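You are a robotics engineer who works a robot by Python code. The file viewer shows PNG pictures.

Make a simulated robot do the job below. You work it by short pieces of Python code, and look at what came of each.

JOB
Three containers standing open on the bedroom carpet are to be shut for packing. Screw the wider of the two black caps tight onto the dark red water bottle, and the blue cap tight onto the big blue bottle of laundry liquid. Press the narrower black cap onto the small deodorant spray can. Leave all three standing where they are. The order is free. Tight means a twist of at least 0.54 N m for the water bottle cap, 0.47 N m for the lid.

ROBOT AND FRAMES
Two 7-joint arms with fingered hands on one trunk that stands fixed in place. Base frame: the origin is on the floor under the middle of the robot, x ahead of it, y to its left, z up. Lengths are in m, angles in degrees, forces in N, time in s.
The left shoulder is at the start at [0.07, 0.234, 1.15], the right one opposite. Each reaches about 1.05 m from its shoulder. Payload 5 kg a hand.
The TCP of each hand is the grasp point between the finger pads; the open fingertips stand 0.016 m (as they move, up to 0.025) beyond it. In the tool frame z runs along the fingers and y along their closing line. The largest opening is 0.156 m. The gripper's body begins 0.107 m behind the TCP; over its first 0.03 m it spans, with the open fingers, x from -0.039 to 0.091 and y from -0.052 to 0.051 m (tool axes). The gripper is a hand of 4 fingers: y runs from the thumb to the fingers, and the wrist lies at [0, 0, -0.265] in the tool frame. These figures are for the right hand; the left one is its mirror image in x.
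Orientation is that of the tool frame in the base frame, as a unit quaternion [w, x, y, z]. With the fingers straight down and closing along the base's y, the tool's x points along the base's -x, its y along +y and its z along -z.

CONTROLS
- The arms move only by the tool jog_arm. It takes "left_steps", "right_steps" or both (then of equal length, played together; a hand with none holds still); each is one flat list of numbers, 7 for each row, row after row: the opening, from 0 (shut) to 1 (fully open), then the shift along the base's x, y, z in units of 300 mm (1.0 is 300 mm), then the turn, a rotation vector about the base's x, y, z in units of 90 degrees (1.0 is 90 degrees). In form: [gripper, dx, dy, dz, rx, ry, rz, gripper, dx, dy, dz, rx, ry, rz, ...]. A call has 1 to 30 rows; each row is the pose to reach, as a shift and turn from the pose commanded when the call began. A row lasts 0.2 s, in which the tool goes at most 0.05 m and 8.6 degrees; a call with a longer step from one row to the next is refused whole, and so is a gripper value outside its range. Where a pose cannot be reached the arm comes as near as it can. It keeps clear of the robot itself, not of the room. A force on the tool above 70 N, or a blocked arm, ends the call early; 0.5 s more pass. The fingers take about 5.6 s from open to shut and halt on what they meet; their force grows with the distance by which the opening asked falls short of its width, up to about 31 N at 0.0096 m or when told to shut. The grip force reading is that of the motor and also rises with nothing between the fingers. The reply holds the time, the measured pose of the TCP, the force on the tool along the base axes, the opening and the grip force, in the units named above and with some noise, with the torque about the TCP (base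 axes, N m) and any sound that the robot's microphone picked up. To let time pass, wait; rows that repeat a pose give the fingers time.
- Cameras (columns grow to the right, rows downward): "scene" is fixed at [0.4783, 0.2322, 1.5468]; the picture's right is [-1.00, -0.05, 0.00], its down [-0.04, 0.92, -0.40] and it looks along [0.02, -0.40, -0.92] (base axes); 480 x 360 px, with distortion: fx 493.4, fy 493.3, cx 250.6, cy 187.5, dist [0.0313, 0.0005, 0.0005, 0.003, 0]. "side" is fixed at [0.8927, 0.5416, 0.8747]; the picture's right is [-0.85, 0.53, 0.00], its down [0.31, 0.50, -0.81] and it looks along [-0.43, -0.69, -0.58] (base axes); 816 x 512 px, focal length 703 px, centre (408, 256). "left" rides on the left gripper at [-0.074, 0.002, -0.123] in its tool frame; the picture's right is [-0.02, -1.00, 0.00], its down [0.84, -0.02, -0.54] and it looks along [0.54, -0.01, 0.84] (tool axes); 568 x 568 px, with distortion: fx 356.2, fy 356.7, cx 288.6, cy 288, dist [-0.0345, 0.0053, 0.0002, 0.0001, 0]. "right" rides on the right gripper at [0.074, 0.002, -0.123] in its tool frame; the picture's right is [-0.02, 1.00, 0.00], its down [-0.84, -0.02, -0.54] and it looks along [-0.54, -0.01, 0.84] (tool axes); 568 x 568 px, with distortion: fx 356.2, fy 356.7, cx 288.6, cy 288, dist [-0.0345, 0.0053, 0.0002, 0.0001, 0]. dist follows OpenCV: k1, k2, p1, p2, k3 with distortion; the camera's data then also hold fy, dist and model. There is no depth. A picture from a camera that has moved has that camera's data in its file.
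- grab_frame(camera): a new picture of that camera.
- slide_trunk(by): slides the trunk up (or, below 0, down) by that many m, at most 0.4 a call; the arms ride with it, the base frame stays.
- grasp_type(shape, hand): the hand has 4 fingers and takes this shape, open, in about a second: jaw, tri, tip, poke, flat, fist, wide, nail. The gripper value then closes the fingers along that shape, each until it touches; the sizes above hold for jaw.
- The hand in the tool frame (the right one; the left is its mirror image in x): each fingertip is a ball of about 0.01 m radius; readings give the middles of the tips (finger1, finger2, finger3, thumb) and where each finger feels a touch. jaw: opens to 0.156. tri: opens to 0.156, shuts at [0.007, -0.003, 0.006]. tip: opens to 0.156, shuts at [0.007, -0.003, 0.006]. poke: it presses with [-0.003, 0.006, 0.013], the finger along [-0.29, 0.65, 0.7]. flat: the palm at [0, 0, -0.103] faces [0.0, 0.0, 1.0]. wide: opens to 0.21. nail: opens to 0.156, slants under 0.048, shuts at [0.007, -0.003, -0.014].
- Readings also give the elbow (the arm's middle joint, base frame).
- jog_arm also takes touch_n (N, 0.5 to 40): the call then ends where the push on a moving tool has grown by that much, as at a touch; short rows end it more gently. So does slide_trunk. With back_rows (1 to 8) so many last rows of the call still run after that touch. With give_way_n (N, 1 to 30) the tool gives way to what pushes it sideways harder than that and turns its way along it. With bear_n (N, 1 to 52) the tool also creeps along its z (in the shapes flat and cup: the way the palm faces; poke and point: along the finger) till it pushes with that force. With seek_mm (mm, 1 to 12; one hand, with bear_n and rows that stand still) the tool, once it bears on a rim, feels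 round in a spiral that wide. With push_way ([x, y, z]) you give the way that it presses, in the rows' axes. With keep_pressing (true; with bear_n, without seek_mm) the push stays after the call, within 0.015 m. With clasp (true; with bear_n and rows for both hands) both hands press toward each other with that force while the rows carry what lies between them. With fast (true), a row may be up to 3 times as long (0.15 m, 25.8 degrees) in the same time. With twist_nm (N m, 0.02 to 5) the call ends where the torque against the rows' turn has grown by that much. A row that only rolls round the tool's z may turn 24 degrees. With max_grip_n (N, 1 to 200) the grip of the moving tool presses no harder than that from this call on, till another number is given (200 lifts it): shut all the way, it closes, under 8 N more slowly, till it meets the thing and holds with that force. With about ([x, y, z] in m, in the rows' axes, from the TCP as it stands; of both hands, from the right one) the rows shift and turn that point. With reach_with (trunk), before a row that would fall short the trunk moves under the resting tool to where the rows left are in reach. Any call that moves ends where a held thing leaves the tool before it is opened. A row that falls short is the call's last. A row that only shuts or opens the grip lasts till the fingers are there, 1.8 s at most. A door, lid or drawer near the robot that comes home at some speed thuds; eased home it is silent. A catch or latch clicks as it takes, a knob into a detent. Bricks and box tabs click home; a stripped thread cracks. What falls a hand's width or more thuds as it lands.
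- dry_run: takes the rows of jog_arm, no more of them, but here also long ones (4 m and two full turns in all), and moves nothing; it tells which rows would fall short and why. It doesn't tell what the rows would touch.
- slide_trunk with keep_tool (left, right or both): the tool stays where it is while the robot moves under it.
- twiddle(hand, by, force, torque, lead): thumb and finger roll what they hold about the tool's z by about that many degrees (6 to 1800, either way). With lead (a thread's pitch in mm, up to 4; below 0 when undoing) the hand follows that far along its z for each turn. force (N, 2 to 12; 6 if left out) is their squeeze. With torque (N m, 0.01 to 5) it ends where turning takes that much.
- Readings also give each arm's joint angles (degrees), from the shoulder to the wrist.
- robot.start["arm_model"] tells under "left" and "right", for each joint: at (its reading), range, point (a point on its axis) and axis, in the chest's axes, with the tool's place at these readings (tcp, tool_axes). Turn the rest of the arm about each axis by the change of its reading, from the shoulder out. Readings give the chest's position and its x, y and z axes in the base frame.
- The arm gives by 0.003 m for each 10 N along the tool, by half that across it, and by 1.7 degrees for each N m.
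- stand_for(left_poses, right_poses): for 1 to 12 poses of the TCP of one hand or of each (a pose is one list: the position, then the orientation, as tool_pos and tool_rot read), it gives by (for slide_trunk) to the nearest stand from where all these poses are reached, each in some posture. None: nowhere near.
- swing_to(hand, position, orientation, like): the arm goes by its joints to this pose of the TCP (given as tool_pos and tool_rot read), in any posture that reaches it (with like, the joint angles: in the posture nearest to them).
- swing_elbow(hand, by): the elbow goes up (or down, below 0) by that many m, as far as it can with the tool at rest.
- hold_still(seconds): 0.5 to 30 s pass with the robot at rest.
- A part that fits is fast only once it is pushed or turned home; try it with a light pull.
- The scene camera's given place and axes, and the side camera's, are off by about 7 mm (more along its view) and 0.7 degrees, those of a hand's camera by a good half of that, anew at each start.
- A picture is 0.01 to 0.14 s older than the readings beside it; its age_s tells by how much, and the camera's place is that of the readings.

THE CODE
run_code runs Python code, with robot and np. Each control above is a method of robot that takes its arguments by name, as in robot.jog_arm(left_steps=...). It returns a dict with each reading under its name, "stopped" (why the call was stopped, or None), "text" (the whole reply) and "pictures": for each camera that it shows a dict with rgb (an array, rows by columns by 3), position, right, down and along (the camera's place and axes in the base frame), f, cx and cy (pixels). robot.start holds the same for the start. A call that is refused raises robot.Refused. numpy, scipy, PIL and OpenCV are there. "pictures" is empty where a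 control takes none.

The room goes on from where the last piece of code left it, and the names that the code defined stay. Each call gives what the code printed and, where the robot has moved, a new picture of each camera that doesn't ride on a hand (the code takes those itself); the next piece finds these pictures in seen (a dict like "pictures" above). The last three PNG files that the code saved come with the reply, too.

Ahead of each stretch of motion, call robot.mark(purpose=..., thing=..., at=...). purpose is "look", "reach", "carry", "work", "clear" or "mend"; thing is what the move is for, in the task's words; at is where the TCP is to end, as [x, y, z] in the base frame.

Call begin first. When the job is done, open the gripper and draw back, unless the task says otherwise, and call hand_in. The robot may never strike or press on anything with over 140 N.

Request:
begin()

```text
The code runs in /workdir/runs/start0.
clock: 0.0
left_tool_pos: [0.5112, 0.3713, 0.4342]
left_tool_rot: [0.0, 0.0, 1.0, 0.0]
left_ft_force: [-0.8, 0.2, 0.0]
left_wrist_torque: [0.0, 0.02, -0.03]
left_width: 0.1558
left_grasp_force: 0.1
left_shape: jaw
left_fingertips: [[-0.0225, 0.0884, 0.0062], [0.0224, 0.088, 0.005], [0.0218, -0.0876, 0.0062], [-0.0217, -0.0876, 0.0058]]
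left_joint angles: [-0.7, 22.0, -12.9, 82.5, 21.8, -77.5, 99.2]
left_elbow: [0.0975, 0.3583, 0.8191]
right_tool_pos: [0.3723, -0.3835, 0.4652]
right_tool_rot: [-0.001, 0.0, 1.0, 0.0]
right_ft_force: [0.6, 0.4, 0.5]
right_wrist_torque: [0.0, 0.02, 0.01]
right_width: 0.1559
right_grasp_force: 0.1
right_shape: jaw
right_fingertips: [[0.0219, 0.0873, 0.0067], [-0.0222, 0.0873, 0.006], [-0.022, -0.0869, 0.0057], [0.0223, -0.0873, 0.0064]]
right_joint angles: [-26.6, 36.5, -10.4, 107.9, 27.5, -73.3, -70.4]
right_elbow: [-0.0301, -0.4356, 0.8786]
trunk travel left (down, up): [-0.536, 0.404]
chest position: [-0.0006, -0.0, 1.1508]
chest axes: [[1.0, 0.0, -0.0001], [0.0, 1.0, 0.0], [0.0001, 0.0, 1.0]]
at 0 s; pictures: scene, side
```

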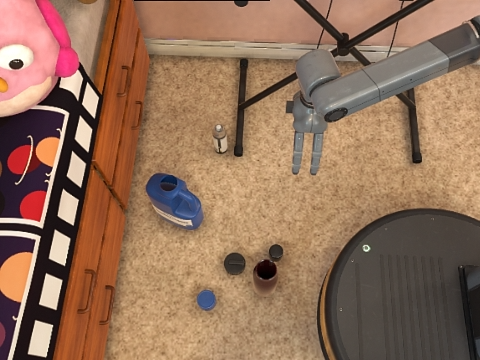

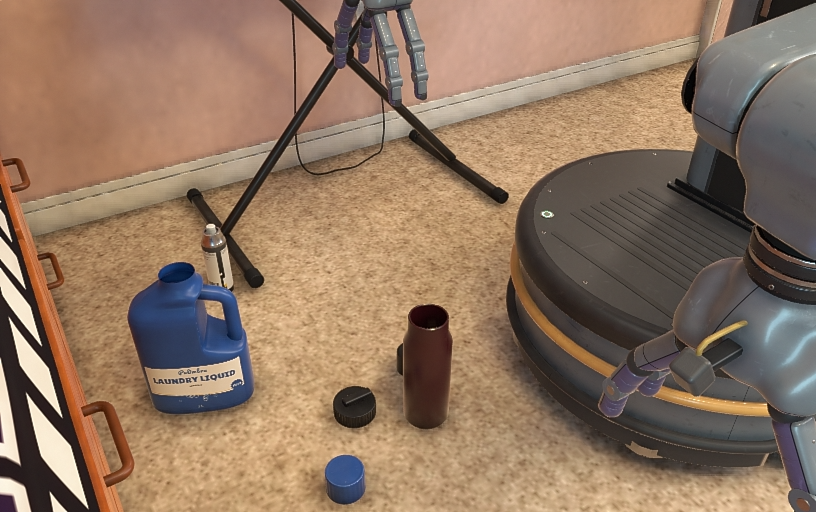

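```python
import numpy as np, cv2, json
from PIL import Image
print({k:(v if k not in ('pictures','text') else None) for k,v in robot.start.items()})
P={}
for c in ['scene','side','left','right']:
    r=robot.grab_frame(camera=c)
    p=r['pictures'][c]; P[c]=p
    print(c,{k:v for k,v in p.items() if k!='rgb'})
def up(p,name,box=None,s=3):
    im=Image.fromarray(np.asarray(p['rgb']).astype(np.uint8))
    if box: im=im.crop(box)
    im=im.resize((int(im.width*s),int(im.height*s)),Image.BICUBIC); im.save(name)
up(P['left'],'l.png',s=1.6);up(P['right'],'r.png',s=1.6);up(P['scene'],'s.png',(120,100,320,330),5)
```

```text
{'stopped': None, 'text': None, 'clock': 0.0, 'left_tool_pos': [0.5112, 0.3713, 0.4342], 'left_tool_rot': [0.0, 0.0, 1.0, 0.0], 'left_ft_force': [-0.8, 0.2, 0.0], 'left_wrist_torque': [0.0, 0.02, -0.03], 'left_width': 0.1558, 'left_grasp_force': 0.1, 'left_shape': 'jaw', 'left_fingertips': [[-0.0225, 0.0884, 0.0062], [0.0224, 0.088, 0.005], [0.0218, -0.0876, 0.0062], [-0.0217, -0.0876, 0.0058]], 'left_joint angles': [-0.7, 22.0, -12.9, 82.5, 21.8, -77.5, 99.2], 'left_elbow': [0.0975, 0.3583, 0.8191], 'right_tool_pos': [0.3723, -0.3835, 0.4652], 'right_tool_rot': [-0.001, 0.0, 1.0, 0.0], 'right_ft_force': [0.6, 0.4, 0.5], 'right_wrist_torque': [0.0, 0.02, 0.01], 'right_width': 0.1559, 'right_grasp_force': 0.1, 'right_shape': 'jaw', 'right_fingertips': [[0.0219, 0.0873, 0.0067], [-0.0222, 0.0873, 0.006], [-0.022, -0.0869, 0.0057], [0.0223, -0.0873, 0.0064]], 'right_joint angles': [-26.6, 36.5, -10.4, 107.9, 27.5, -73.3, -70.4], 'right_elbow': [-0.0301, -0.4356, 0.8786], 'trunk travel left (down, up)': [-0.536, 0.404], 'chest position': [-0.0006, -0.0, 1.1508], 'chest axes': [[1.0, 0.0, -0.0001], [0.0, 1.0, 0.0], [0.0001, 0.0, 1.0]], 'pictures': None, 'arm_model':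 {'left': {'at': [-0.74, 21.99, -12.9, 82.47, 21.77, -77.48, 99.21], 'range': [[-66.0, 170.0], [-23.0, 147.0], [-147.0, 147.0], [2.0, 144.0], [-164.0, 164.0], [-115.0, 115.0], [-172.0, 172.0]], 'point': [[0.0699, 0.157, 0.0001], [0.0699, 0.2336, 0.0001], [0.0686, 0.2731, -0.0977], [0.0977, 0.3584, -0.3289], [0.2234, 0.3504, -0.388], [0.5112, 0.3725, -0.4503], [0.5112, 0.3725, -0.5053]], 'axis': [[0.0, -1.0, 0.0], [0.9999, 0.0, -0.0129], [0.012, -0.3744, 0.9272], [-0.2279, -0.9039, -0.3621], [-0.9636, 0.1561, 0.2168], [-0.1599, -0.9871, -0.0001], [0.0001, -0.0001, 1.0]], 'slides': [False, False, False, False, False, False, False], 'tcp': [0.5111, 0.3725, -0.7149], 'tool_axes': [[-1.0, -0.0001, 0.0001], [-0.0001, 1.0, 0.0001], [-0.0001, 0.0001, -1.0]]}, 'right': {'at': [-26.55, 36.5, -10.38, 107.94, 27.51, -73.26, -70.45], 'range': [[-66.0, 170.0], [-23.0, 147.0], [-147.0, 147.0], [2.0, 144.0], [-164.0, 164.0], [-115.0, 115.0], [-172.0, 172.0]], 'point': [[0.0699, -0.157, 0.0001], [0.0699, -0.2336, 0.0001], [0.032, -0.2963, -0.0757], [-0.029, -0.4378, -0.2702], [0.0902, -0.4115, -0.337], [0.3722, -0.3832, -0.4197], [0.3722, -0.3833, -0.4747]], 'axis': [[0.0, -1.0, 0.0], [-0.8946, 0.0, 0.447], [-0.3593, -0.5948, -0.7191], [0.4226, -0.7907, 0.4429], [0.9022, 0.321, -0.288], [0.3354, -0.9421, 0.0007], [0.0002, -0.0007, -1.0]], 'slides': [False, False, False, False, False, False, False], 'tcp': [0.3723, -0.3834, -0.6843], 'tool_axes': [[-1.0, -0.0007, -0.0002], [-0.0007, 1.0, -0.0007], [0.0002, -0.0007, -1.0]]}}}
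scene {'position': array([0.4783, 0.2322, 1.5468]), 'right': array([-0.9989, -0.0465,  0.    ]), 'down': array([-0.0427,  0.9172, -0.3962]), 'along': array([ 0.0184, -0.3958, -0.9182]), 'f': 493.4, 'cx': 250.6, 'cy': 187.5, 'fy': 493.3, 'dist': array([0.0313, 0.0005, 0.0005, 0.003 , 0.    ]), 'model': 'radial', 'age_s': 0.041}
side {'position': array([0.8927, 0.5416, 0.8747]), 'right': array([-0.8504,  0.5261,  0.    ]), 'down': array([ 0.3064,  0.4952, -0.8129]), 'along': array([-0.4277, -0.6913, -0.5824]), 'f': 703.4, 'cx': 408.0, 'cy': 256.0, 'age_s': 0.038}
left {'position': array([0.5856, 0.3746, 0.5588]), 'right': array([ 0.0249, -0.9997, -0.0013]), 'down': array([-0.8375, -0.0216,  0.5461]), 'along': array([-0.546 , -0.0125, -0.8377]), 'f': 356.2, 'cx': 288.6, 'cy': 288.0, 'fy': 356.7, 'dist': array([-0.0345,  0.0053,  0.0002,  0.0001,  0.    ]), 'model': 'radial', 'age_s': 0.036}
right {'position': array([ 0.2975, -0.3811,  0.5878]), 'right': array([ 0.0233,  0.9997, -0.0017]), 'down': array([ 0.8387, -0.0187,  0.5443]), 'along': array([ 0.5442, -0.0141, -0.8388]), 'f': 356.2, 'cx': 288.6, 'cy': 288.0, 'fy': 356.7, 'dist': array([-0.0345,  0.0053,  0.0002,  0.0001,  0.    ]), 'model': 'radial', 'age_s': 0.041}
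at 0 s; pictures: l.png, r.png, s.png
```

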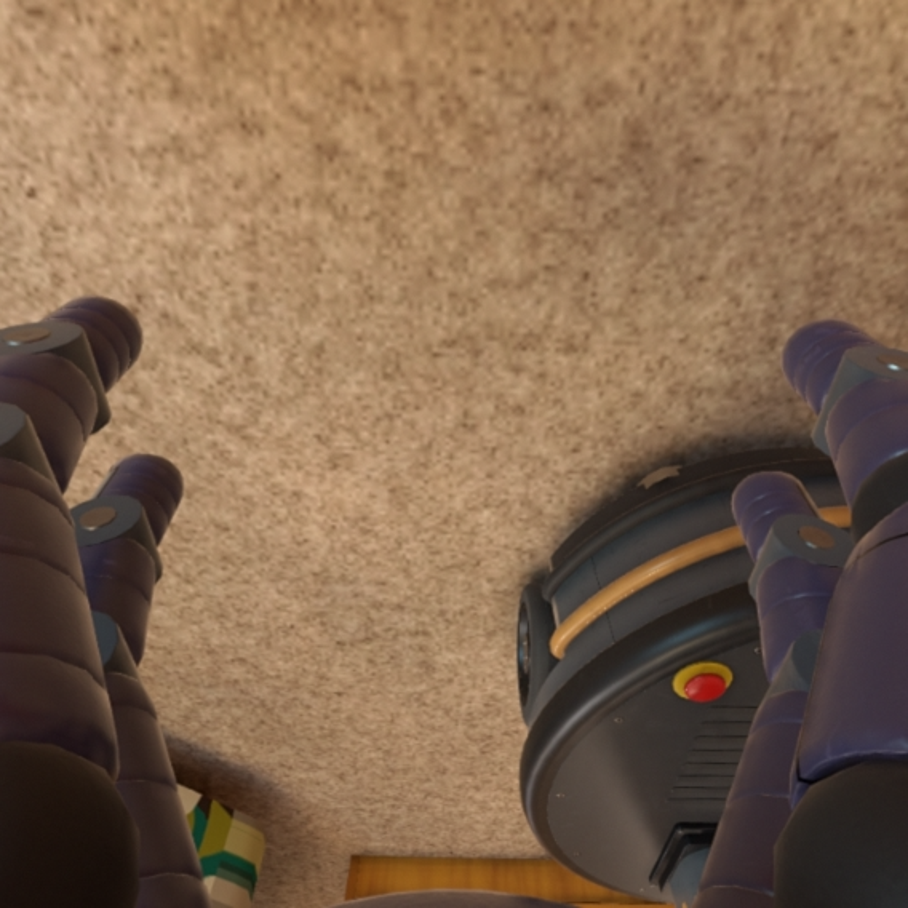

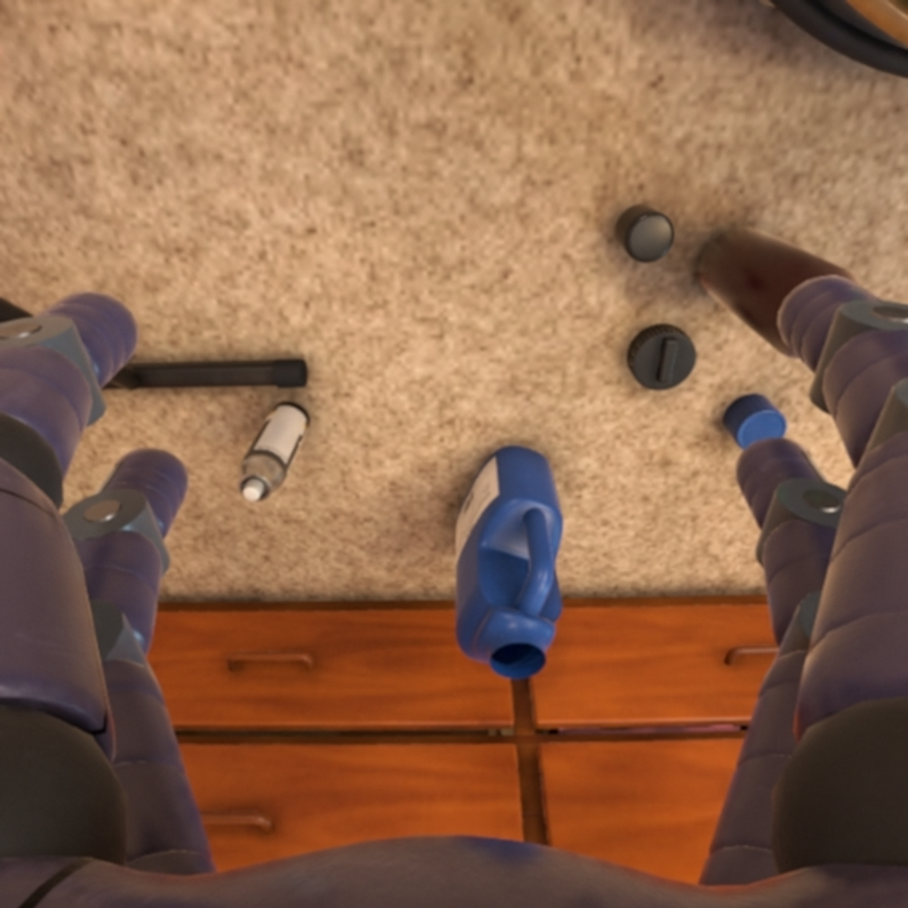

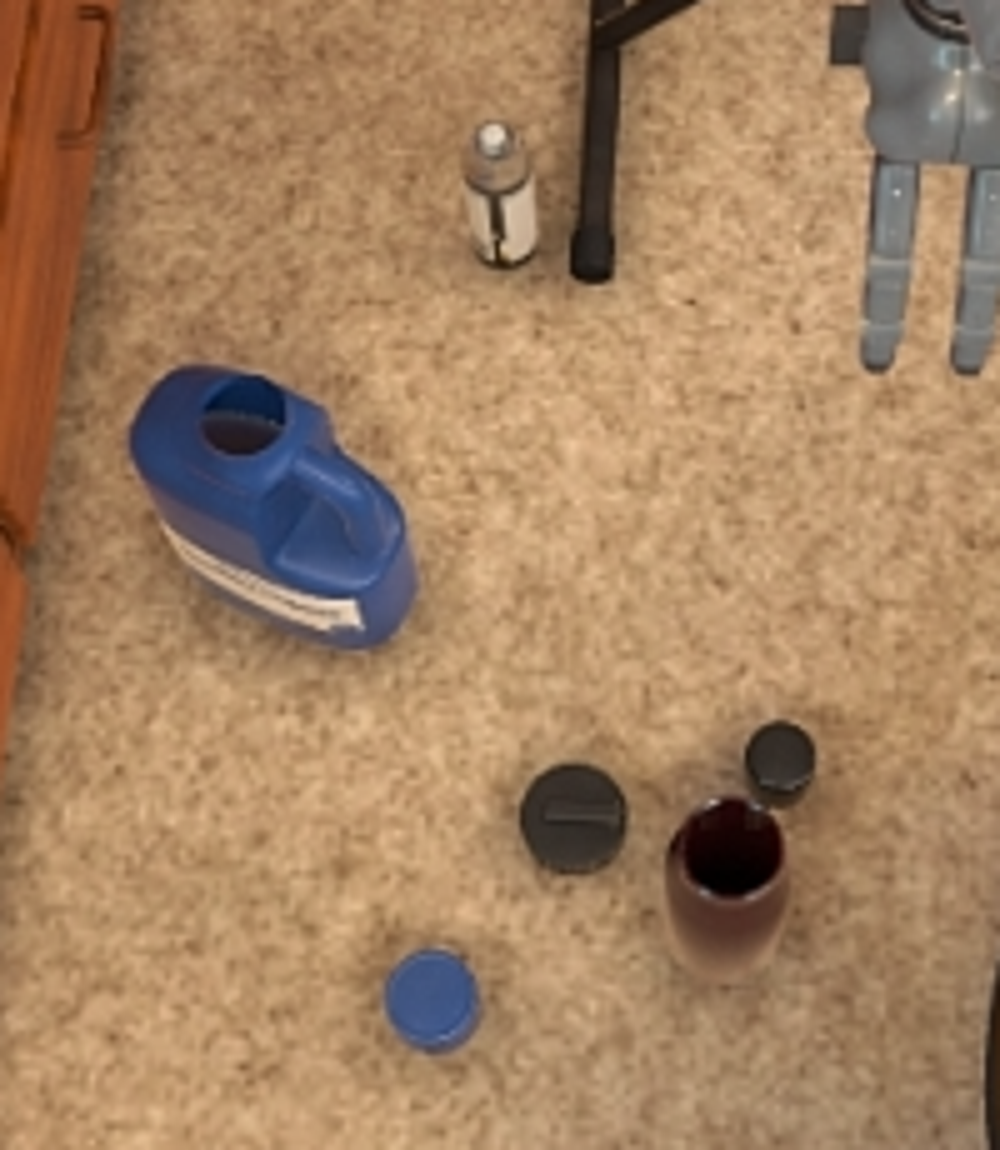

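```python
def grid(p,name,box,s=6,step=10):
    im=Image.fromarray(np.asarray(p['rgb']).astype(np.uint8)).crop(box)
    im=im.resize((im.width*s,im.height*s),Image.BICUBIC)
    a=np.array(im).copy()
    for x in range((box[0]//step+1)*step,box[2],step):
        X=int((x-box[0]+0.5)*s); cv2.line(a,(X,0),(X,8),(255,255,0),1); cv2.putText(a,str(x),(X-12,20),0,0.35,(0,255,255),1)
    for y in range((box[1]//step+1)*step,box[3],step):
        Y=int((y-box[1]+0.5)*s); cv2.line(a,(0,Y),(8,Y),(255,255,0),1); cv2.putText(a,str(y),(10,Y+4),0,0.35,(0,255,255),1)
    Image.fromarray(a).save(name)
grid(P['side'],'a.png',(310,290,470,512),5)
grid(P['side'],'b.png',(110,210,270,430),5)
grid(P['right'],'c.png',(370,110,550,300),6)
```

```text
at 0 s; pictures: a.png, b.png, c.png
```

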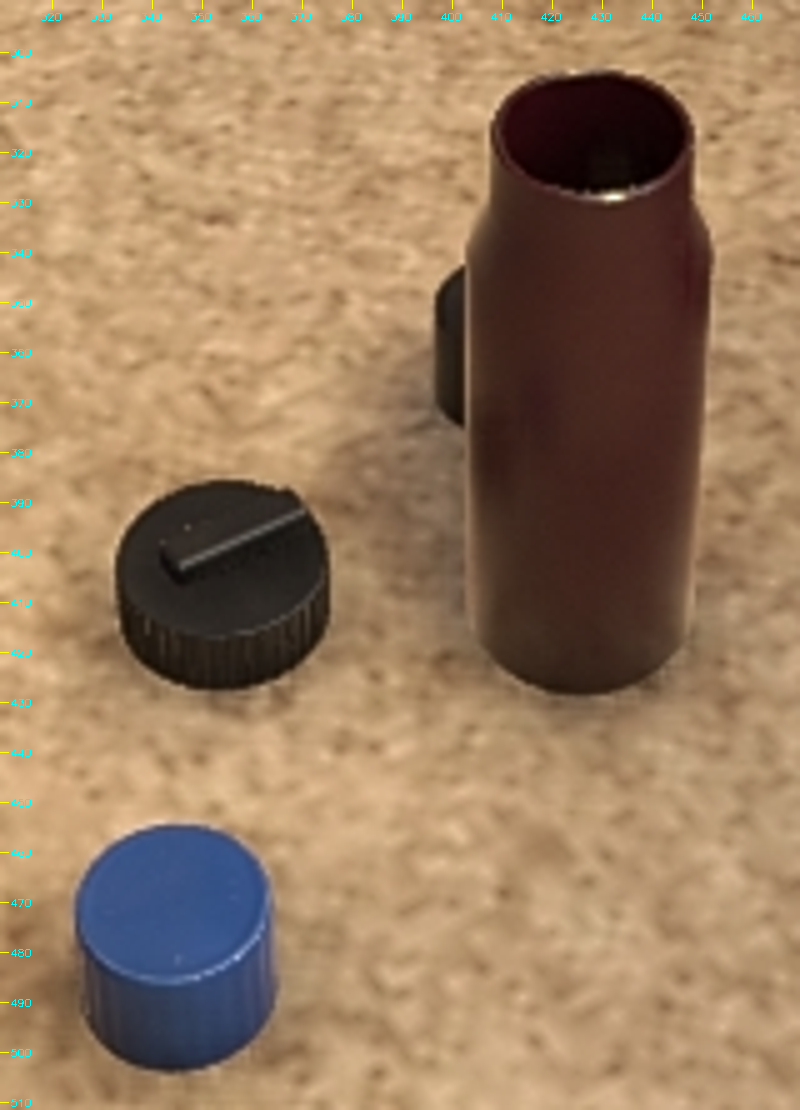

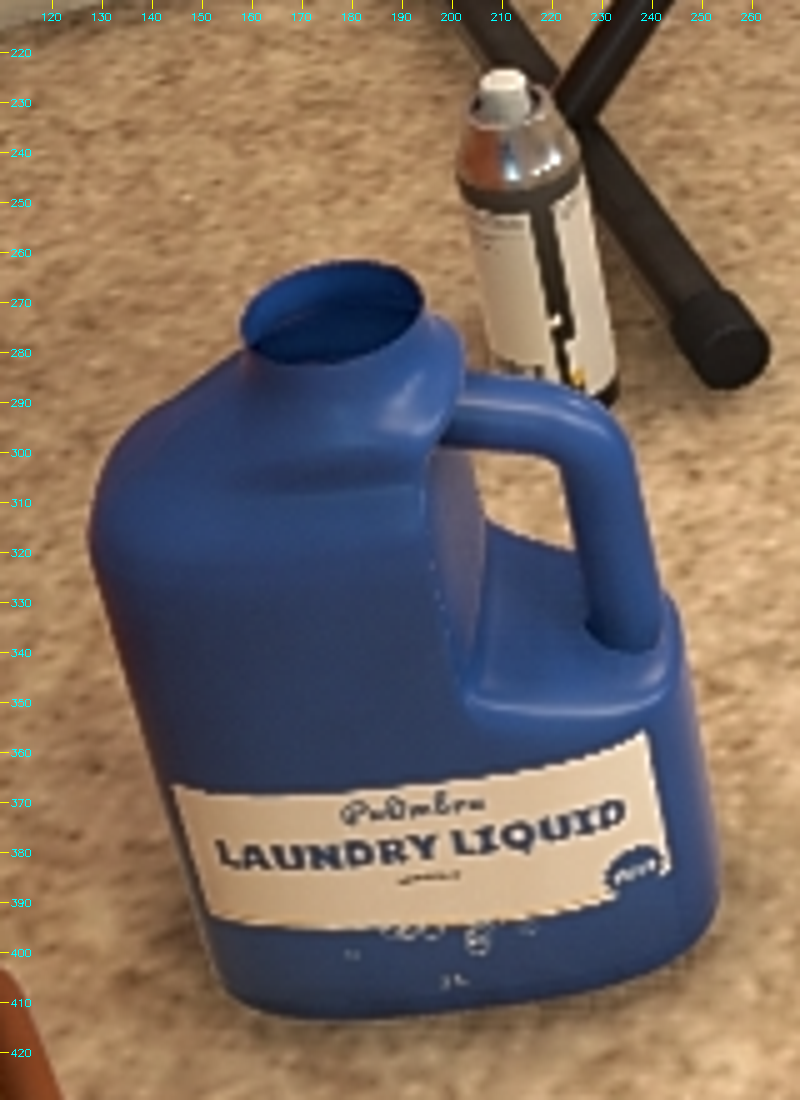

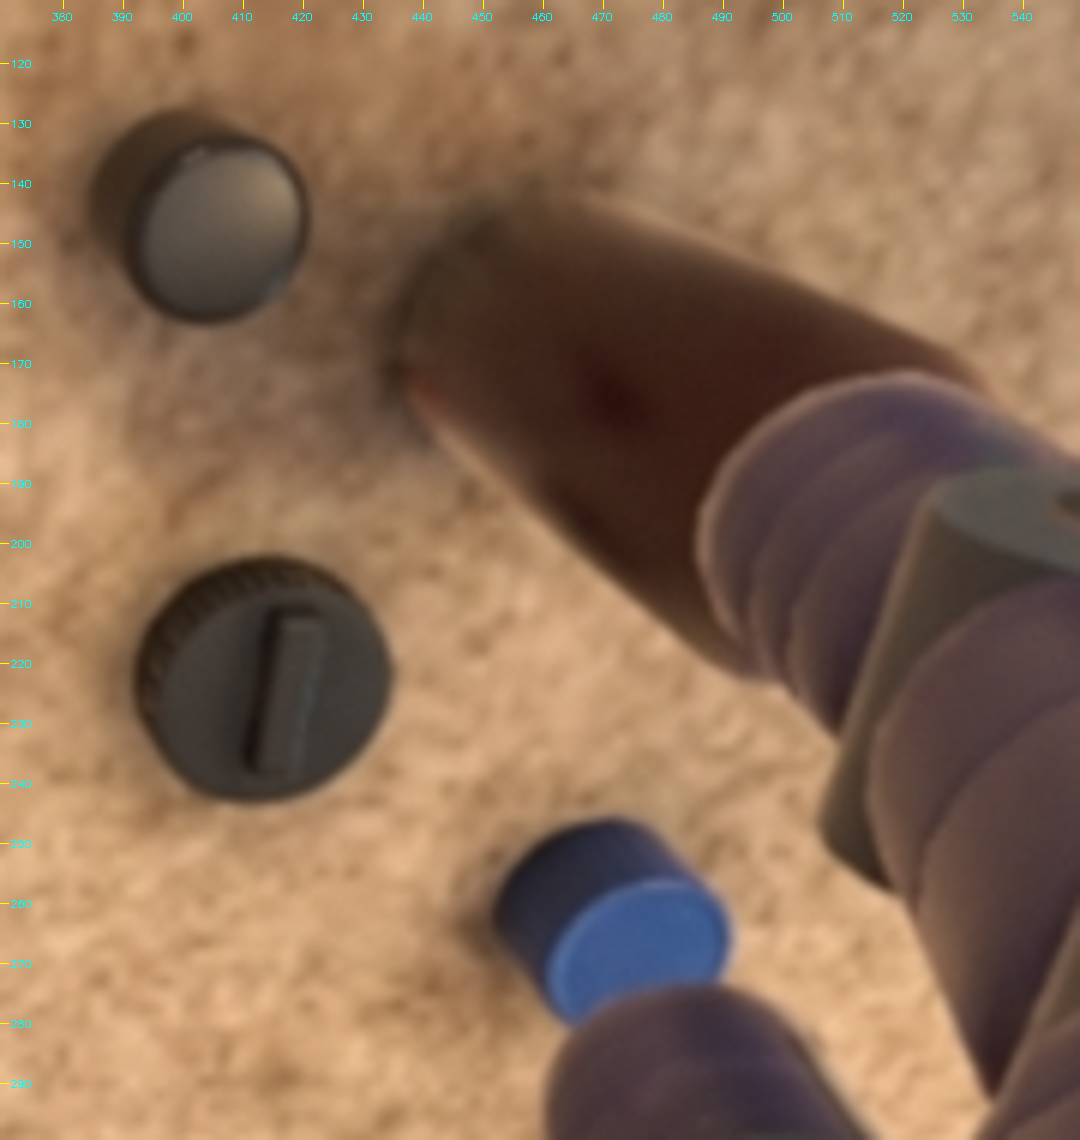

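```python
grid(P['right'],'a.png',(135,215,365,440),5)
grid(P['scene'],'b.png',(185,235,295,320),10)
grid(P['scene'],'c.png',(135,115,255,240),8)
```

```text
at 0 s; pictures: a.png, b.png, c.png
```

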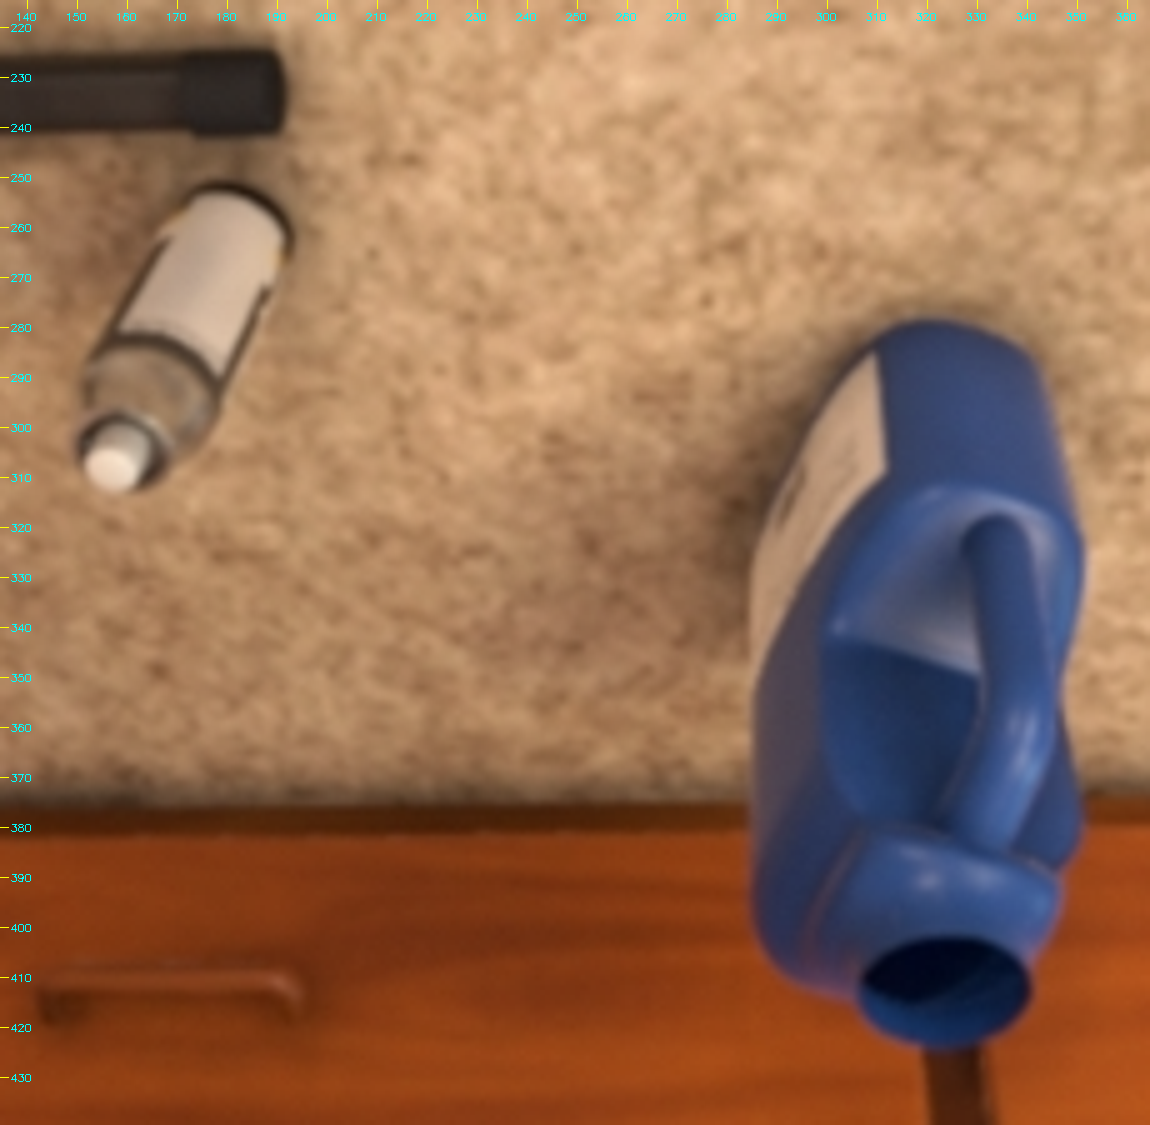

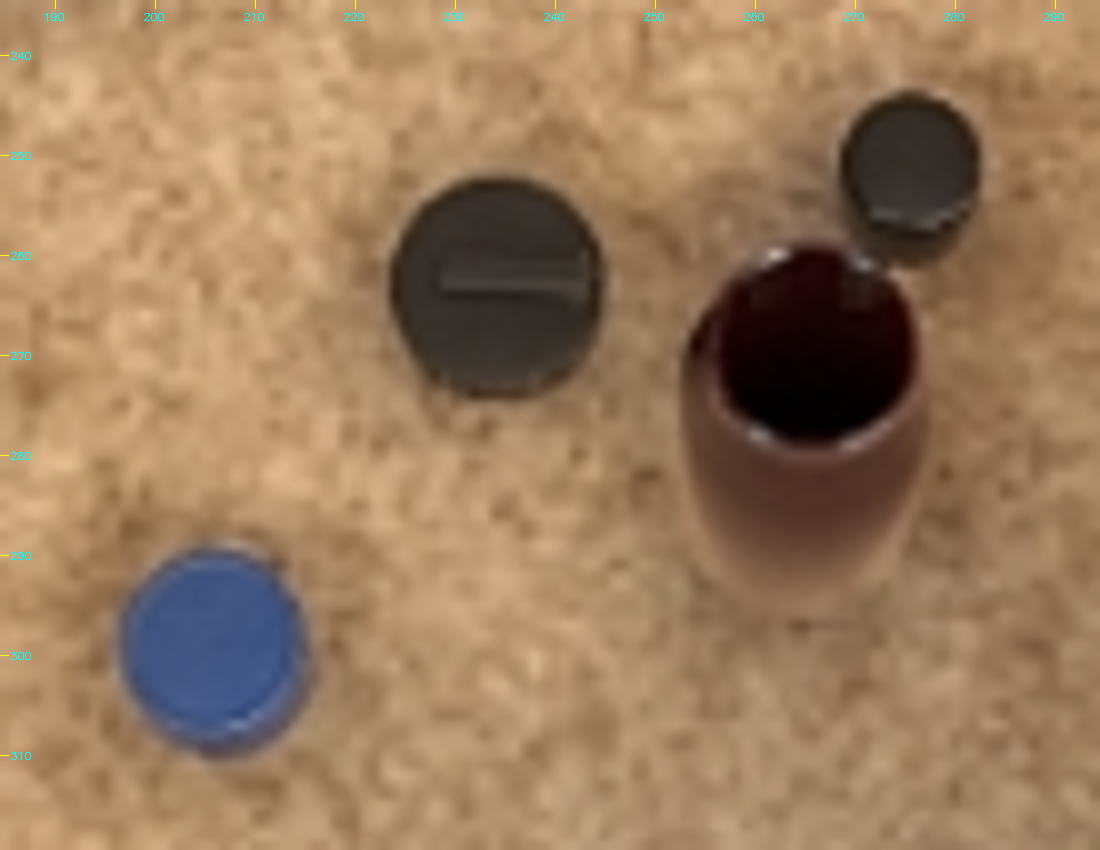

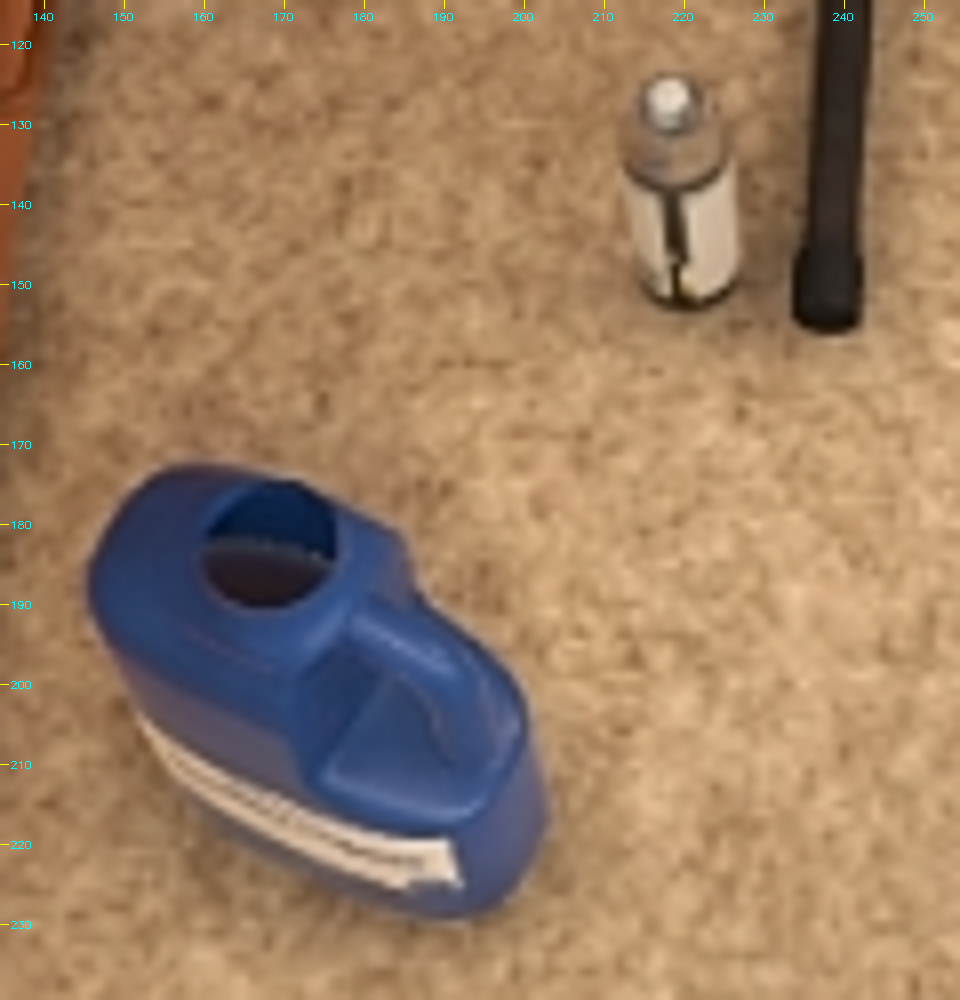

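```python
from scipy.spatial.transform import Rotation as Rot
from scipy.optimize import least_squares
def camK(p):
    K=np.array([[p['f'],0,p['cx']],[0,p.get('fy',p['f']),p['cy']],[0,0,1.]]); d=np.array(p.get('dist',np.zeros(5)),float)
    return K,d
def camR(p):
    R=np.array([p['right'],p['down'],p['along']],float); U,_,V=np.linalg.svd(R); return U@V
def ray(p,uv):
    K,d=camK(p); n=cv2.undistortPoints(np.array([[uv]],float),K,d)[0,0]
    v=camR(p).T@np.array([n[0],n[1],1]); return np.array(p['position'],float),v/np.linalg.norm(v)
def proj(p,X):
    K,d=camK(p); X=np.atleast_2d(np.array(X,float)); Xc=(X-np.array(p['position']))@camR(p).T
    return cv2.projectPoints(Xc,np.zeros(3),np.zeros(3),K,d)[0][:,0,:]
def onz(p,uv,z):
    o,v=ray(p,uv); return o+v*(z-o[2])/v[2]
def tri(obs):
    A=np.zeros((3,3));b=np.zeros(3)
    for p,uv in obs:
        o,v=ray(p,uv); M=np.eye(3)-np.outer(v,v); A+=M;b+=M@o
    X=np.linalg.solve(A,b); return X,[np.round(proj(p,X)[0]-uv,1) for p,uv in obs]
O={'bottle':{'side':(427.9,316.5),'scene':(266.1,269.2)},
'wide':{'side':(353.9,401.1),'scene':(234.2,262.5),'right':(415.5,225.0)},
'blue':{'side':(344.3,470.1),'scene':(205.6,298.7),'right':(476.2,269.2)},
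'jug':{'side':(176.1,272.1),'scene':(168.4,182.4),'right':(323.5,412.9)},
'nozzle':{'side':(210.3,225.5),'scene':(218.1,126.5),'right':(157.1,308.1)},
'narrow':{'scene':(275.5,250.5),'right':(405.8,147.8)}}
np.set_printoptions(precision=4,suppress=True,linewidth=160)
for k,o in O.items(): print(k,*tri([(P[c],uv) for c,uv in o.items()]))
def adj(p,x):
    q=dict(p); R=camR(p)@Rot.from_rotvec(x[3:]).as_matrix().T
    q['position']=np.array(p['position'])+x[:3]; q['right'],q['down'],q['along']=R; return q
cams=['scene','side','right']; names=list(O)
def res(x):
    r=[]
    for i,c in enumerate(cams):
        s=0.55 if c=='right' else 1
        r+=list(x[6*i:6*i+3]/(0.005*s))+list(x[6*i+3:6*i+6]/(np.radians(0.45)*s))
        q=adj(P[c],x[6*i:6*i+6])
        for j,n in enumerate(names):
            if c in O[n]: r+=list((proj(q,x[18+3*j:21+3*j])[0]-O[n][c])/0.4)
    return np.array(r)
x0=np.r_[np.zeros(18),np.concatenate([tri([(P[c],uv) for c,uv in O[n].items()])[0] for n in names])]
s=least_squares(res,x0,x_scale=0.001); print(s.cost); print(s.x[:18].reshape(3,6))
for j,n in enumerate(names): print(n,s.x[18+3*j:21+3*j])
Q={c:adj(P[c],s.x[6*i:6*i+6]) for i,c in enumerate(cams)}
```

```text
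bottle [ 0.454  -0.1051  0.2059] [array([2.6, 0.6]), array([-1., -1.])]
wide [ 0.5483 -0.1702  0.0182] [array([3.7, 2.1]), array([ 0.3, -1.3]), array([-0.8,  2.8])]
blue [ 0.6287 -0.0497  0.0324] [array([3.5, 2. ]), array([ 0. , -1.2]), array([-0.6,  1.9])]
jug [ 0.7441 -0.3389  0.2474] [array([3.6, 3.1]), array([-0.5, -1.9]), array([0.8, 1.8])]
nozzle [ 0.6223 -0.5917  0.1458] [array([3. , 3.1]), array([ 0.3, -2.2]), array([1.3, 3. ])]
narrow [ 0.4171 -0.2085  0.0244] [array([0.8, 0.4]), array([-0.9,  1.8])]
2.880097218766855
[[-0.0005  0.0002  0.0049 -0.0025  0.0022 -0.0059]
 [-0.0034 -0.0023 -0.0025  0.0018  0.0026 -0.0073]
 [ 0.0012  0.0006 -0.0007 -0.0006 -0.0009  0.0025]]
bottle [ 0.4455 -0.1079  0.2015]
wide [ 0.5427 -0.1704  0.0214]
blue [ 0.6234 -0.0506  0.0351]
jug [ 0.7363 -0.3392  0.2507]
nozzle [ 0.614  -0.5881  0.152 ]
narrow [ 0.4132 -0.2109  0.0364]
at 0 s; pictures: none, as the robot has not moved
```

```python
def avg(c,n=6):
    ps=[robot.grab_frame(camera=c)['pictures'][c] for i in range(n)]
    p=dict(ps[-1]); p['rgb']=np.mean([np.asarray(q['rgb'],float) for q in ps],0)
    for k in ['position','right','down','along']: p[k]=np.mean([q[k] for q in ps],0)
    p['all']=[{k:q[k] for k in ['position','right','down','along']} for q in ps]
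    return p
P0={c:avg(c) for c in ['scene','side','right','left']}
print([q['position'] for q in P0['right']['all']],[q['along'] for q in P0['right']['all']])
r=robot.grab_frame(camera='right'); print({k:v for k,v in r.items() if k!='pictures'})
def Rdown(az):  # fingers down, tool x at azimuth az
    a=np.radians(az); x=np.array([np.cos(a),np.sin(a),0]); z=np.array([0,0,-1.]); return np.c_[x,np.cross(z,x),z]
def Rside(az,tilt,hand='left'): # fingers toward az, tilted down, camera on top
    a=np.radians(az);t=np.radians(tilt); z=np.array([np.cos(a)*np.cos(t),np.sin(a)*np.cos(t),-np.sin(t)])
    upv=np.array([np.cos(a)*np.sin(t),np.sin(a)*np.sin(t),np.cos(t)]); x=-upv if hand=='left' else upv
    return np.c_[x,np.cross(z,x),z]
def R2q(R):
    q=Rot.from_matrix(R).as_quat(); return [float(q[3]),float(q[0]),float(q[1]),float(q[2])]
def q2R(q): return Rot.from_quat([q[1],q[2],q[3],q[0]]).as_matrix()
rp=[[0.543,-0.17,0.018]+R2q(Rdown(290)),[0.446,-0.108,0.21]+R2q(Rdown(290)),[0.623,-0.05,0.025]+R2q(Rdown(270)),[0.736,-0.339,0.27]+R2q(Rdown(250)),[0.736,-0.339,0.33]+R2q(Rdown(250)),[0.413,-0.211,0.025]+R2q(Rdown(250)),[0.614,-0.588,0.14]+R2q(Rdown(180))]
lp=[[0.446,-0.108,0.10]+R2q(Rside(-85,25))]
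print(robot.stand_for(left_poses=lp,right_poses=rp)['text'])
def ortho(p,x0=0.1,x1=0.9,y0=-0.9,y1=0.2,res=0.001,z=0):
    xs=np.arange(x0,x1,res);ys=np.arange(y0,y1,res); X,Y=np.meshgrid(xs,ys)
    Pt=np.c_[X.ravel(),Y.ravel(),np.full(X.size,z)]
    Xc=(Pt-p['position'])@camR(p).T; K,d=camK(p)
    x=Xc[:,0]/Xc[:,2];y=Xc[:,1]/Xc[:,2];r2=x*x+y*y;f=1+d[0]*r2+d[1]*r2*r2
    u=K[0,0]*(x*f+2*d[2]*x*y+d[3]*(r2+2*x*x))+K[0,2];v=K[1,1]*(y*f+d[2]*(r2+2*y*y)+2*d[3]*x*y)+K[1,2]
    u[(Xc[:,2]<0.01)|(r2>2)]=-10
    return cv2.remap(np.asarray(p['rgb'],np.float32),u.reshape(X.shape).astype(np.float32),v.reshape(X.shape).astype(np.float32),cv2.INTER_LINEAR)
for c in Q: Q[c]['rgb']=P0[c]['rgb']
Image.fromarray(np.hstack([ortho(Q[c],res=0.0015) for c in cams]).astype(np.uint8)).save('a.png')
up(P0['scene'],'b.png',s=2.5); up(P0['side'],'c.png',s=1.8)
```

```text
[array([ 0.2975, -0.3811,  0.5878]), array([ 0.2975, -0.3811,  0.5878]), array([ 0.2975, -0.3811,  0.5878]), array([ 0.2975, -0.3811,  0.5878]), array([ 0.2975, -0.3811,  0.5878]), array([ 0.2975, -0.3811,  0.5878])] [array([ 0.5442, -0.0141, -0.8388]), array([ 0.5442, -0.0141, -0.8388]), array([ 0.5442, -0.0141, -0.8388]), array([ 0.5442, -0.0141, -0.8388]), array([ 0.5442, -0.0141, -0.8388]), array([ 0.5442, -0.0141, -0.8388])]
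{'stopped': None, 'text': 'taken', 'taken': ''}
by: -0.5
at 0 s; pictures: scene, side, a.png, b.png, c.png
```

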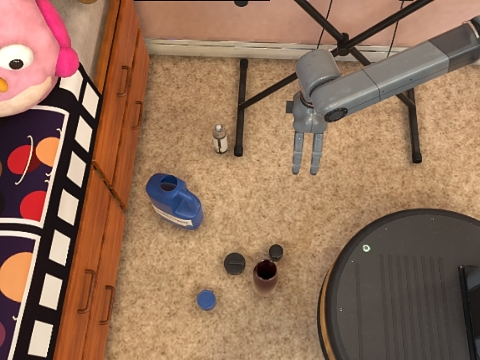

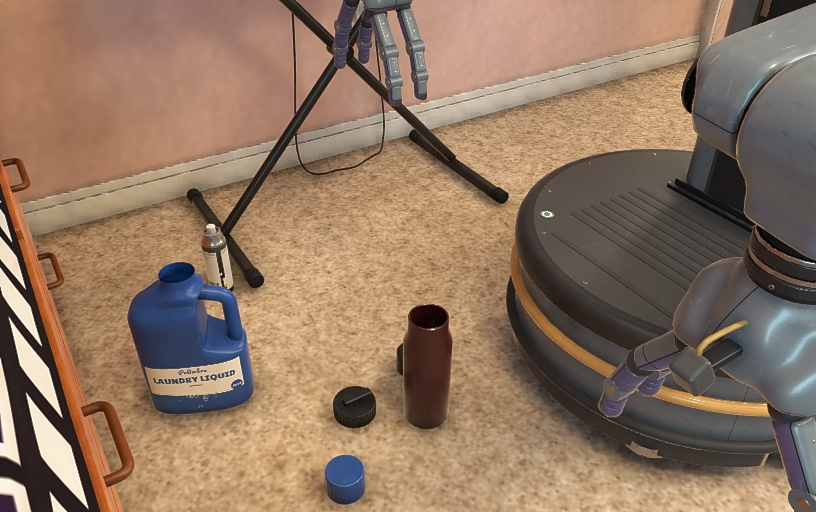

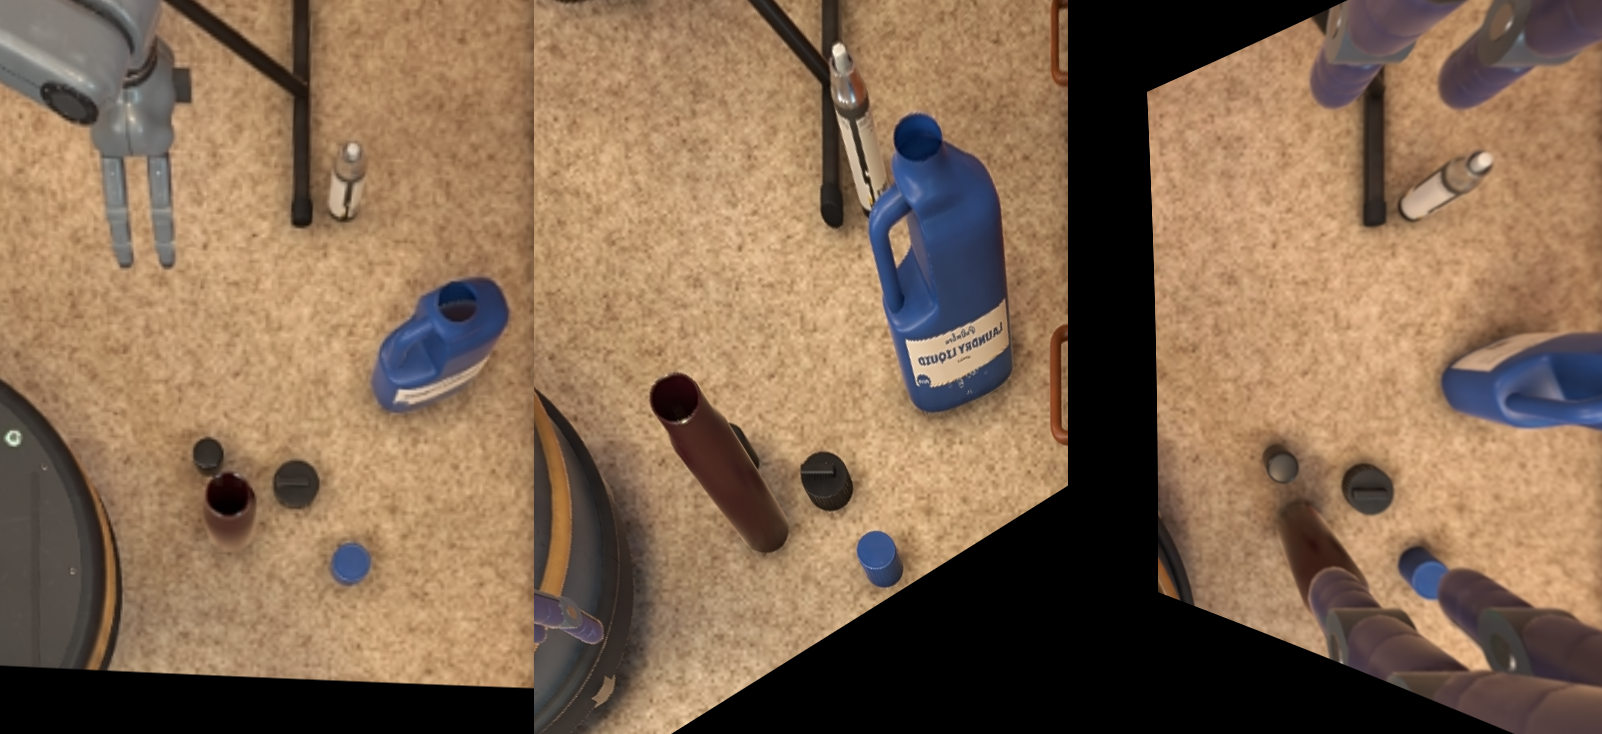

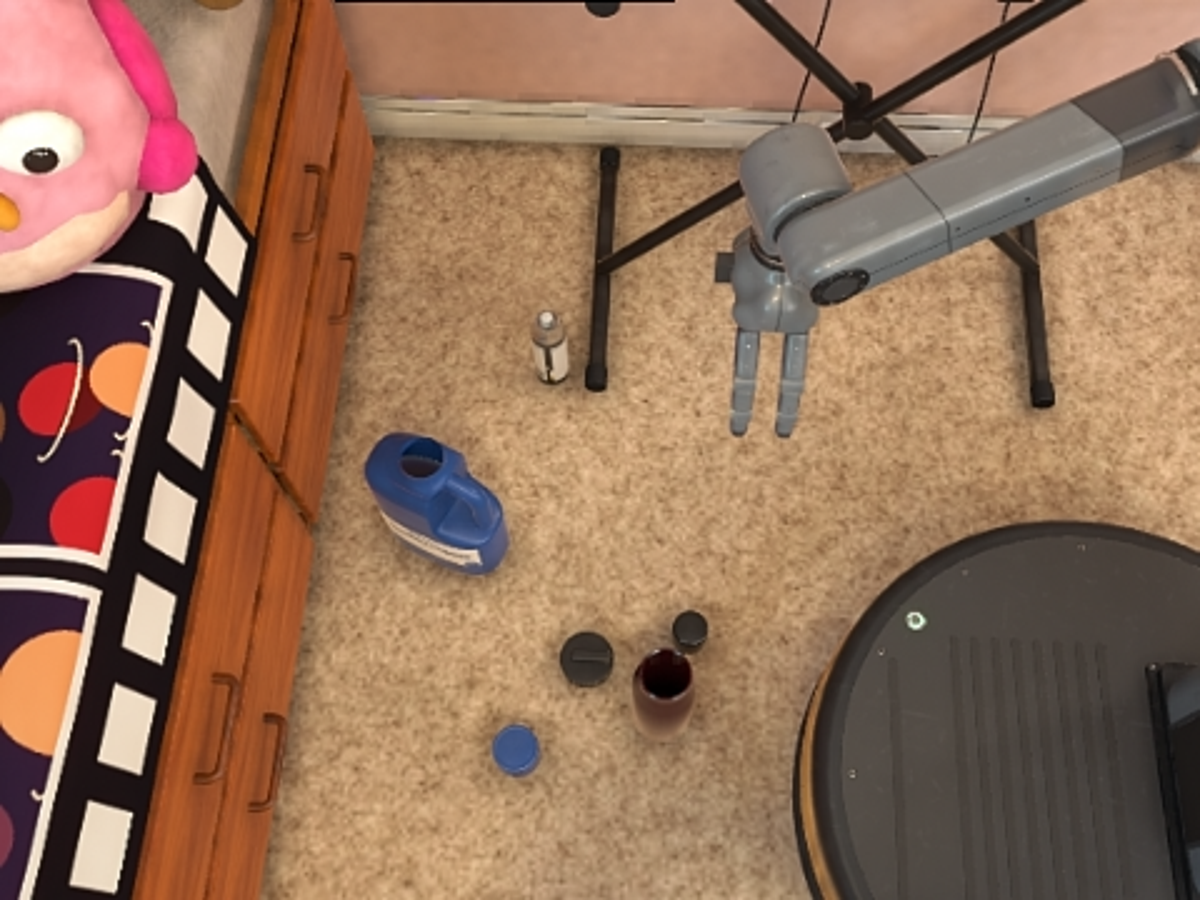

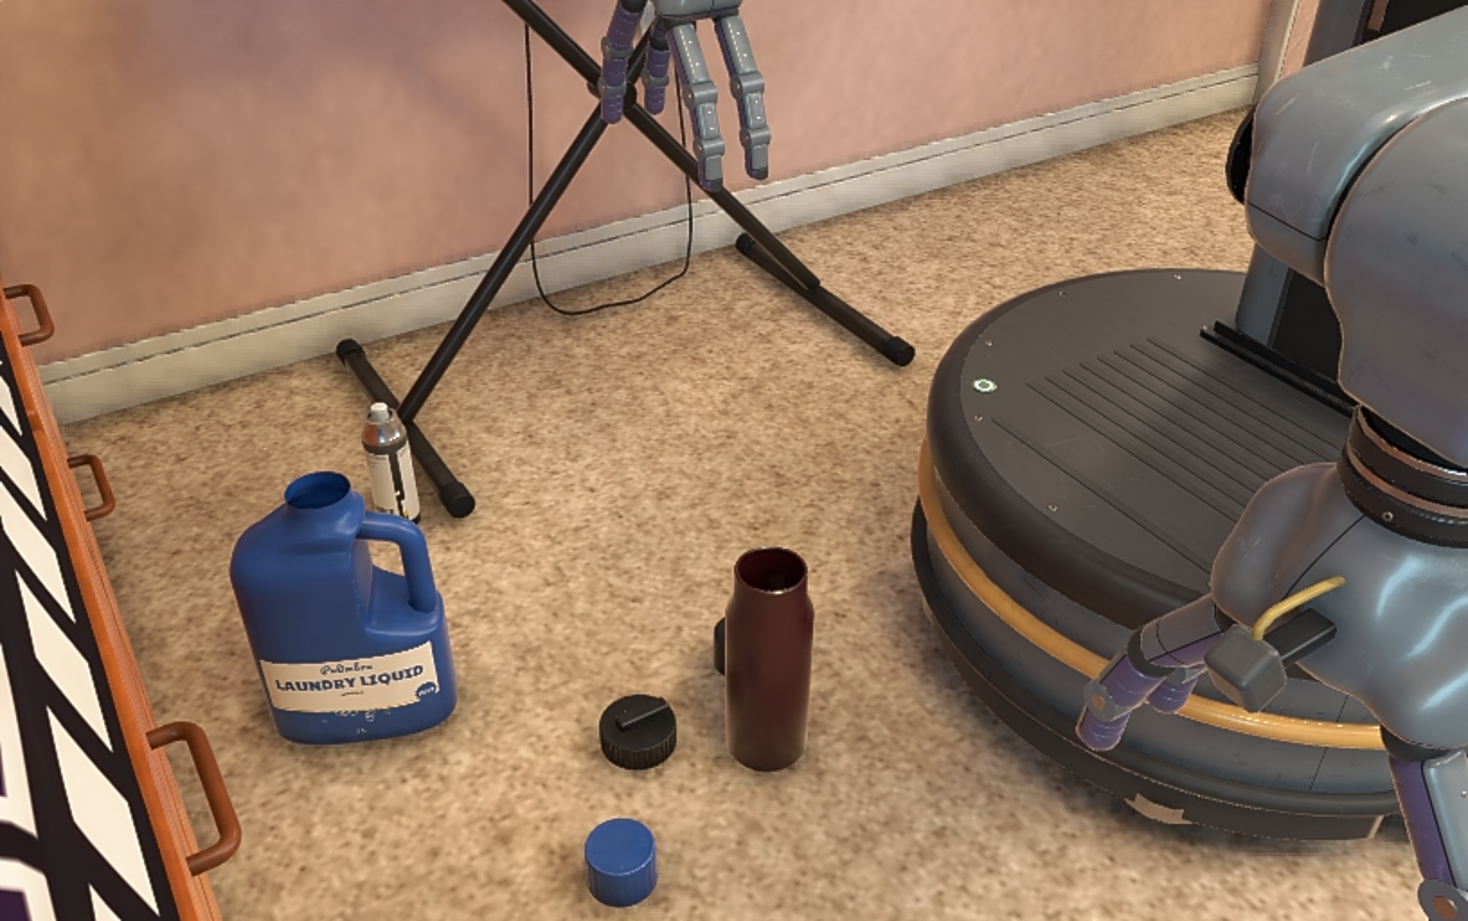

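```python
def draw(p,name,box,s,curves,step=10):
    grid(p,name,box,s,step); a=np.array(Image.open(name)).copy()
    for pts,col in curves:
        uv=(proj(p,pts)-np.array(box[:2])+0.5)*s-0.5
        for u in uv:
            if np.all(np.abs(u)<1e4): cv2.circle(a,(int(round(u[0])),int(round(u[1]))),1,col,-1)
    Image.fromarray(a).save(name)
def circ(c,r,n=60):
    t=np.linspace(0,2*np.pi,n,endpoint=False); return np.array(c)+np.c_[r*np.cos(t),r*np.sin(t),0*t]
T=np.array([0.3723,-0.3835,0.4652])
cur=[(T+np.c_[np.arange(-0.09,0.091,0.01),np.zeros(19),np.full(19,h)],(0,255,0)) for h in (0,0.107,0.137,0.165,0.2)]
cur+=[(T+np.c_[np.zeros(30),np.zeros(30),np.linspace(0,0.265,30)],(255,0,0))]
draw(Q['scene'],'a.png',(260,40,380,190),7,cur)
for i,pz in enumerate(rp): print(i,robot.stand_for(right_poses=[pz])['text'])
for az,t in [(-85,25),(-85,35),(-70,25),(-70,35),(-100,30)]: print(az,t,robot.stand_for(left_poses=[[0.446,-0.108,0.10]+R2q(Rside(az,t))])['text'])
AM=robot.start['arm_model']
def fk(hand,q,chest):
    m=AM[hand]; R=np.eye(3);t=np.zeros(3);pts=[]
    for i in range(7):
        a=np.array(m['axis'][i]);a/=np.linalg.norm(a);p=np.array(m['point'][i]); pts.append(R@p+t+chest)
        Ri=Rot.from_rotvec(a*np.radians(q[i]-m['at'][i])).as_matrix(); t=R@(p-Ri@p)+t; R=R@Ri
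    return R@np.array(m['tcp'])+t+chest,R@np.array(m['tool_axes']).T,np.array(pts)
print(fk('right',robot.start['right_joint angles'],np.array([0,0,1.15])))
```

```text
0 by: -0.5
1 by: -0.2
2 by: -0.5
3 by: -0.5
4 by: -0.5
5 by: -0.4
6 by: -0.5
-85 25 by: -0.5
-85 35 by: -0.4
-70 25 by: -0.4
-70 35 by: -0.4
-100 30 by: -0.5
(array([ 0.3712, -0.3836,  0.4651]), array([[-1.    ,  0.0002, -0.002 ],
       [ 0.0002,  1.    , -0.0013],
       [ 0.002 , -0.0013, -1.    ]]), array([[ 0.0699, -0.157 ,  1.1501],
       [ 0.0699, -0.2336,  1.1501],
       [ 0.0319, -0.2963,  1.0743],
       [-0.0292, -0.4378,  0.8799],
       [ 0.0899, -0.4115,  0.8129],
       [ 0.3717, -0.3832,  0.7297],
       [ 0.3716, -0.3834,  0.6747]]))
at 0 s; pictures: scene, side, a.png
```

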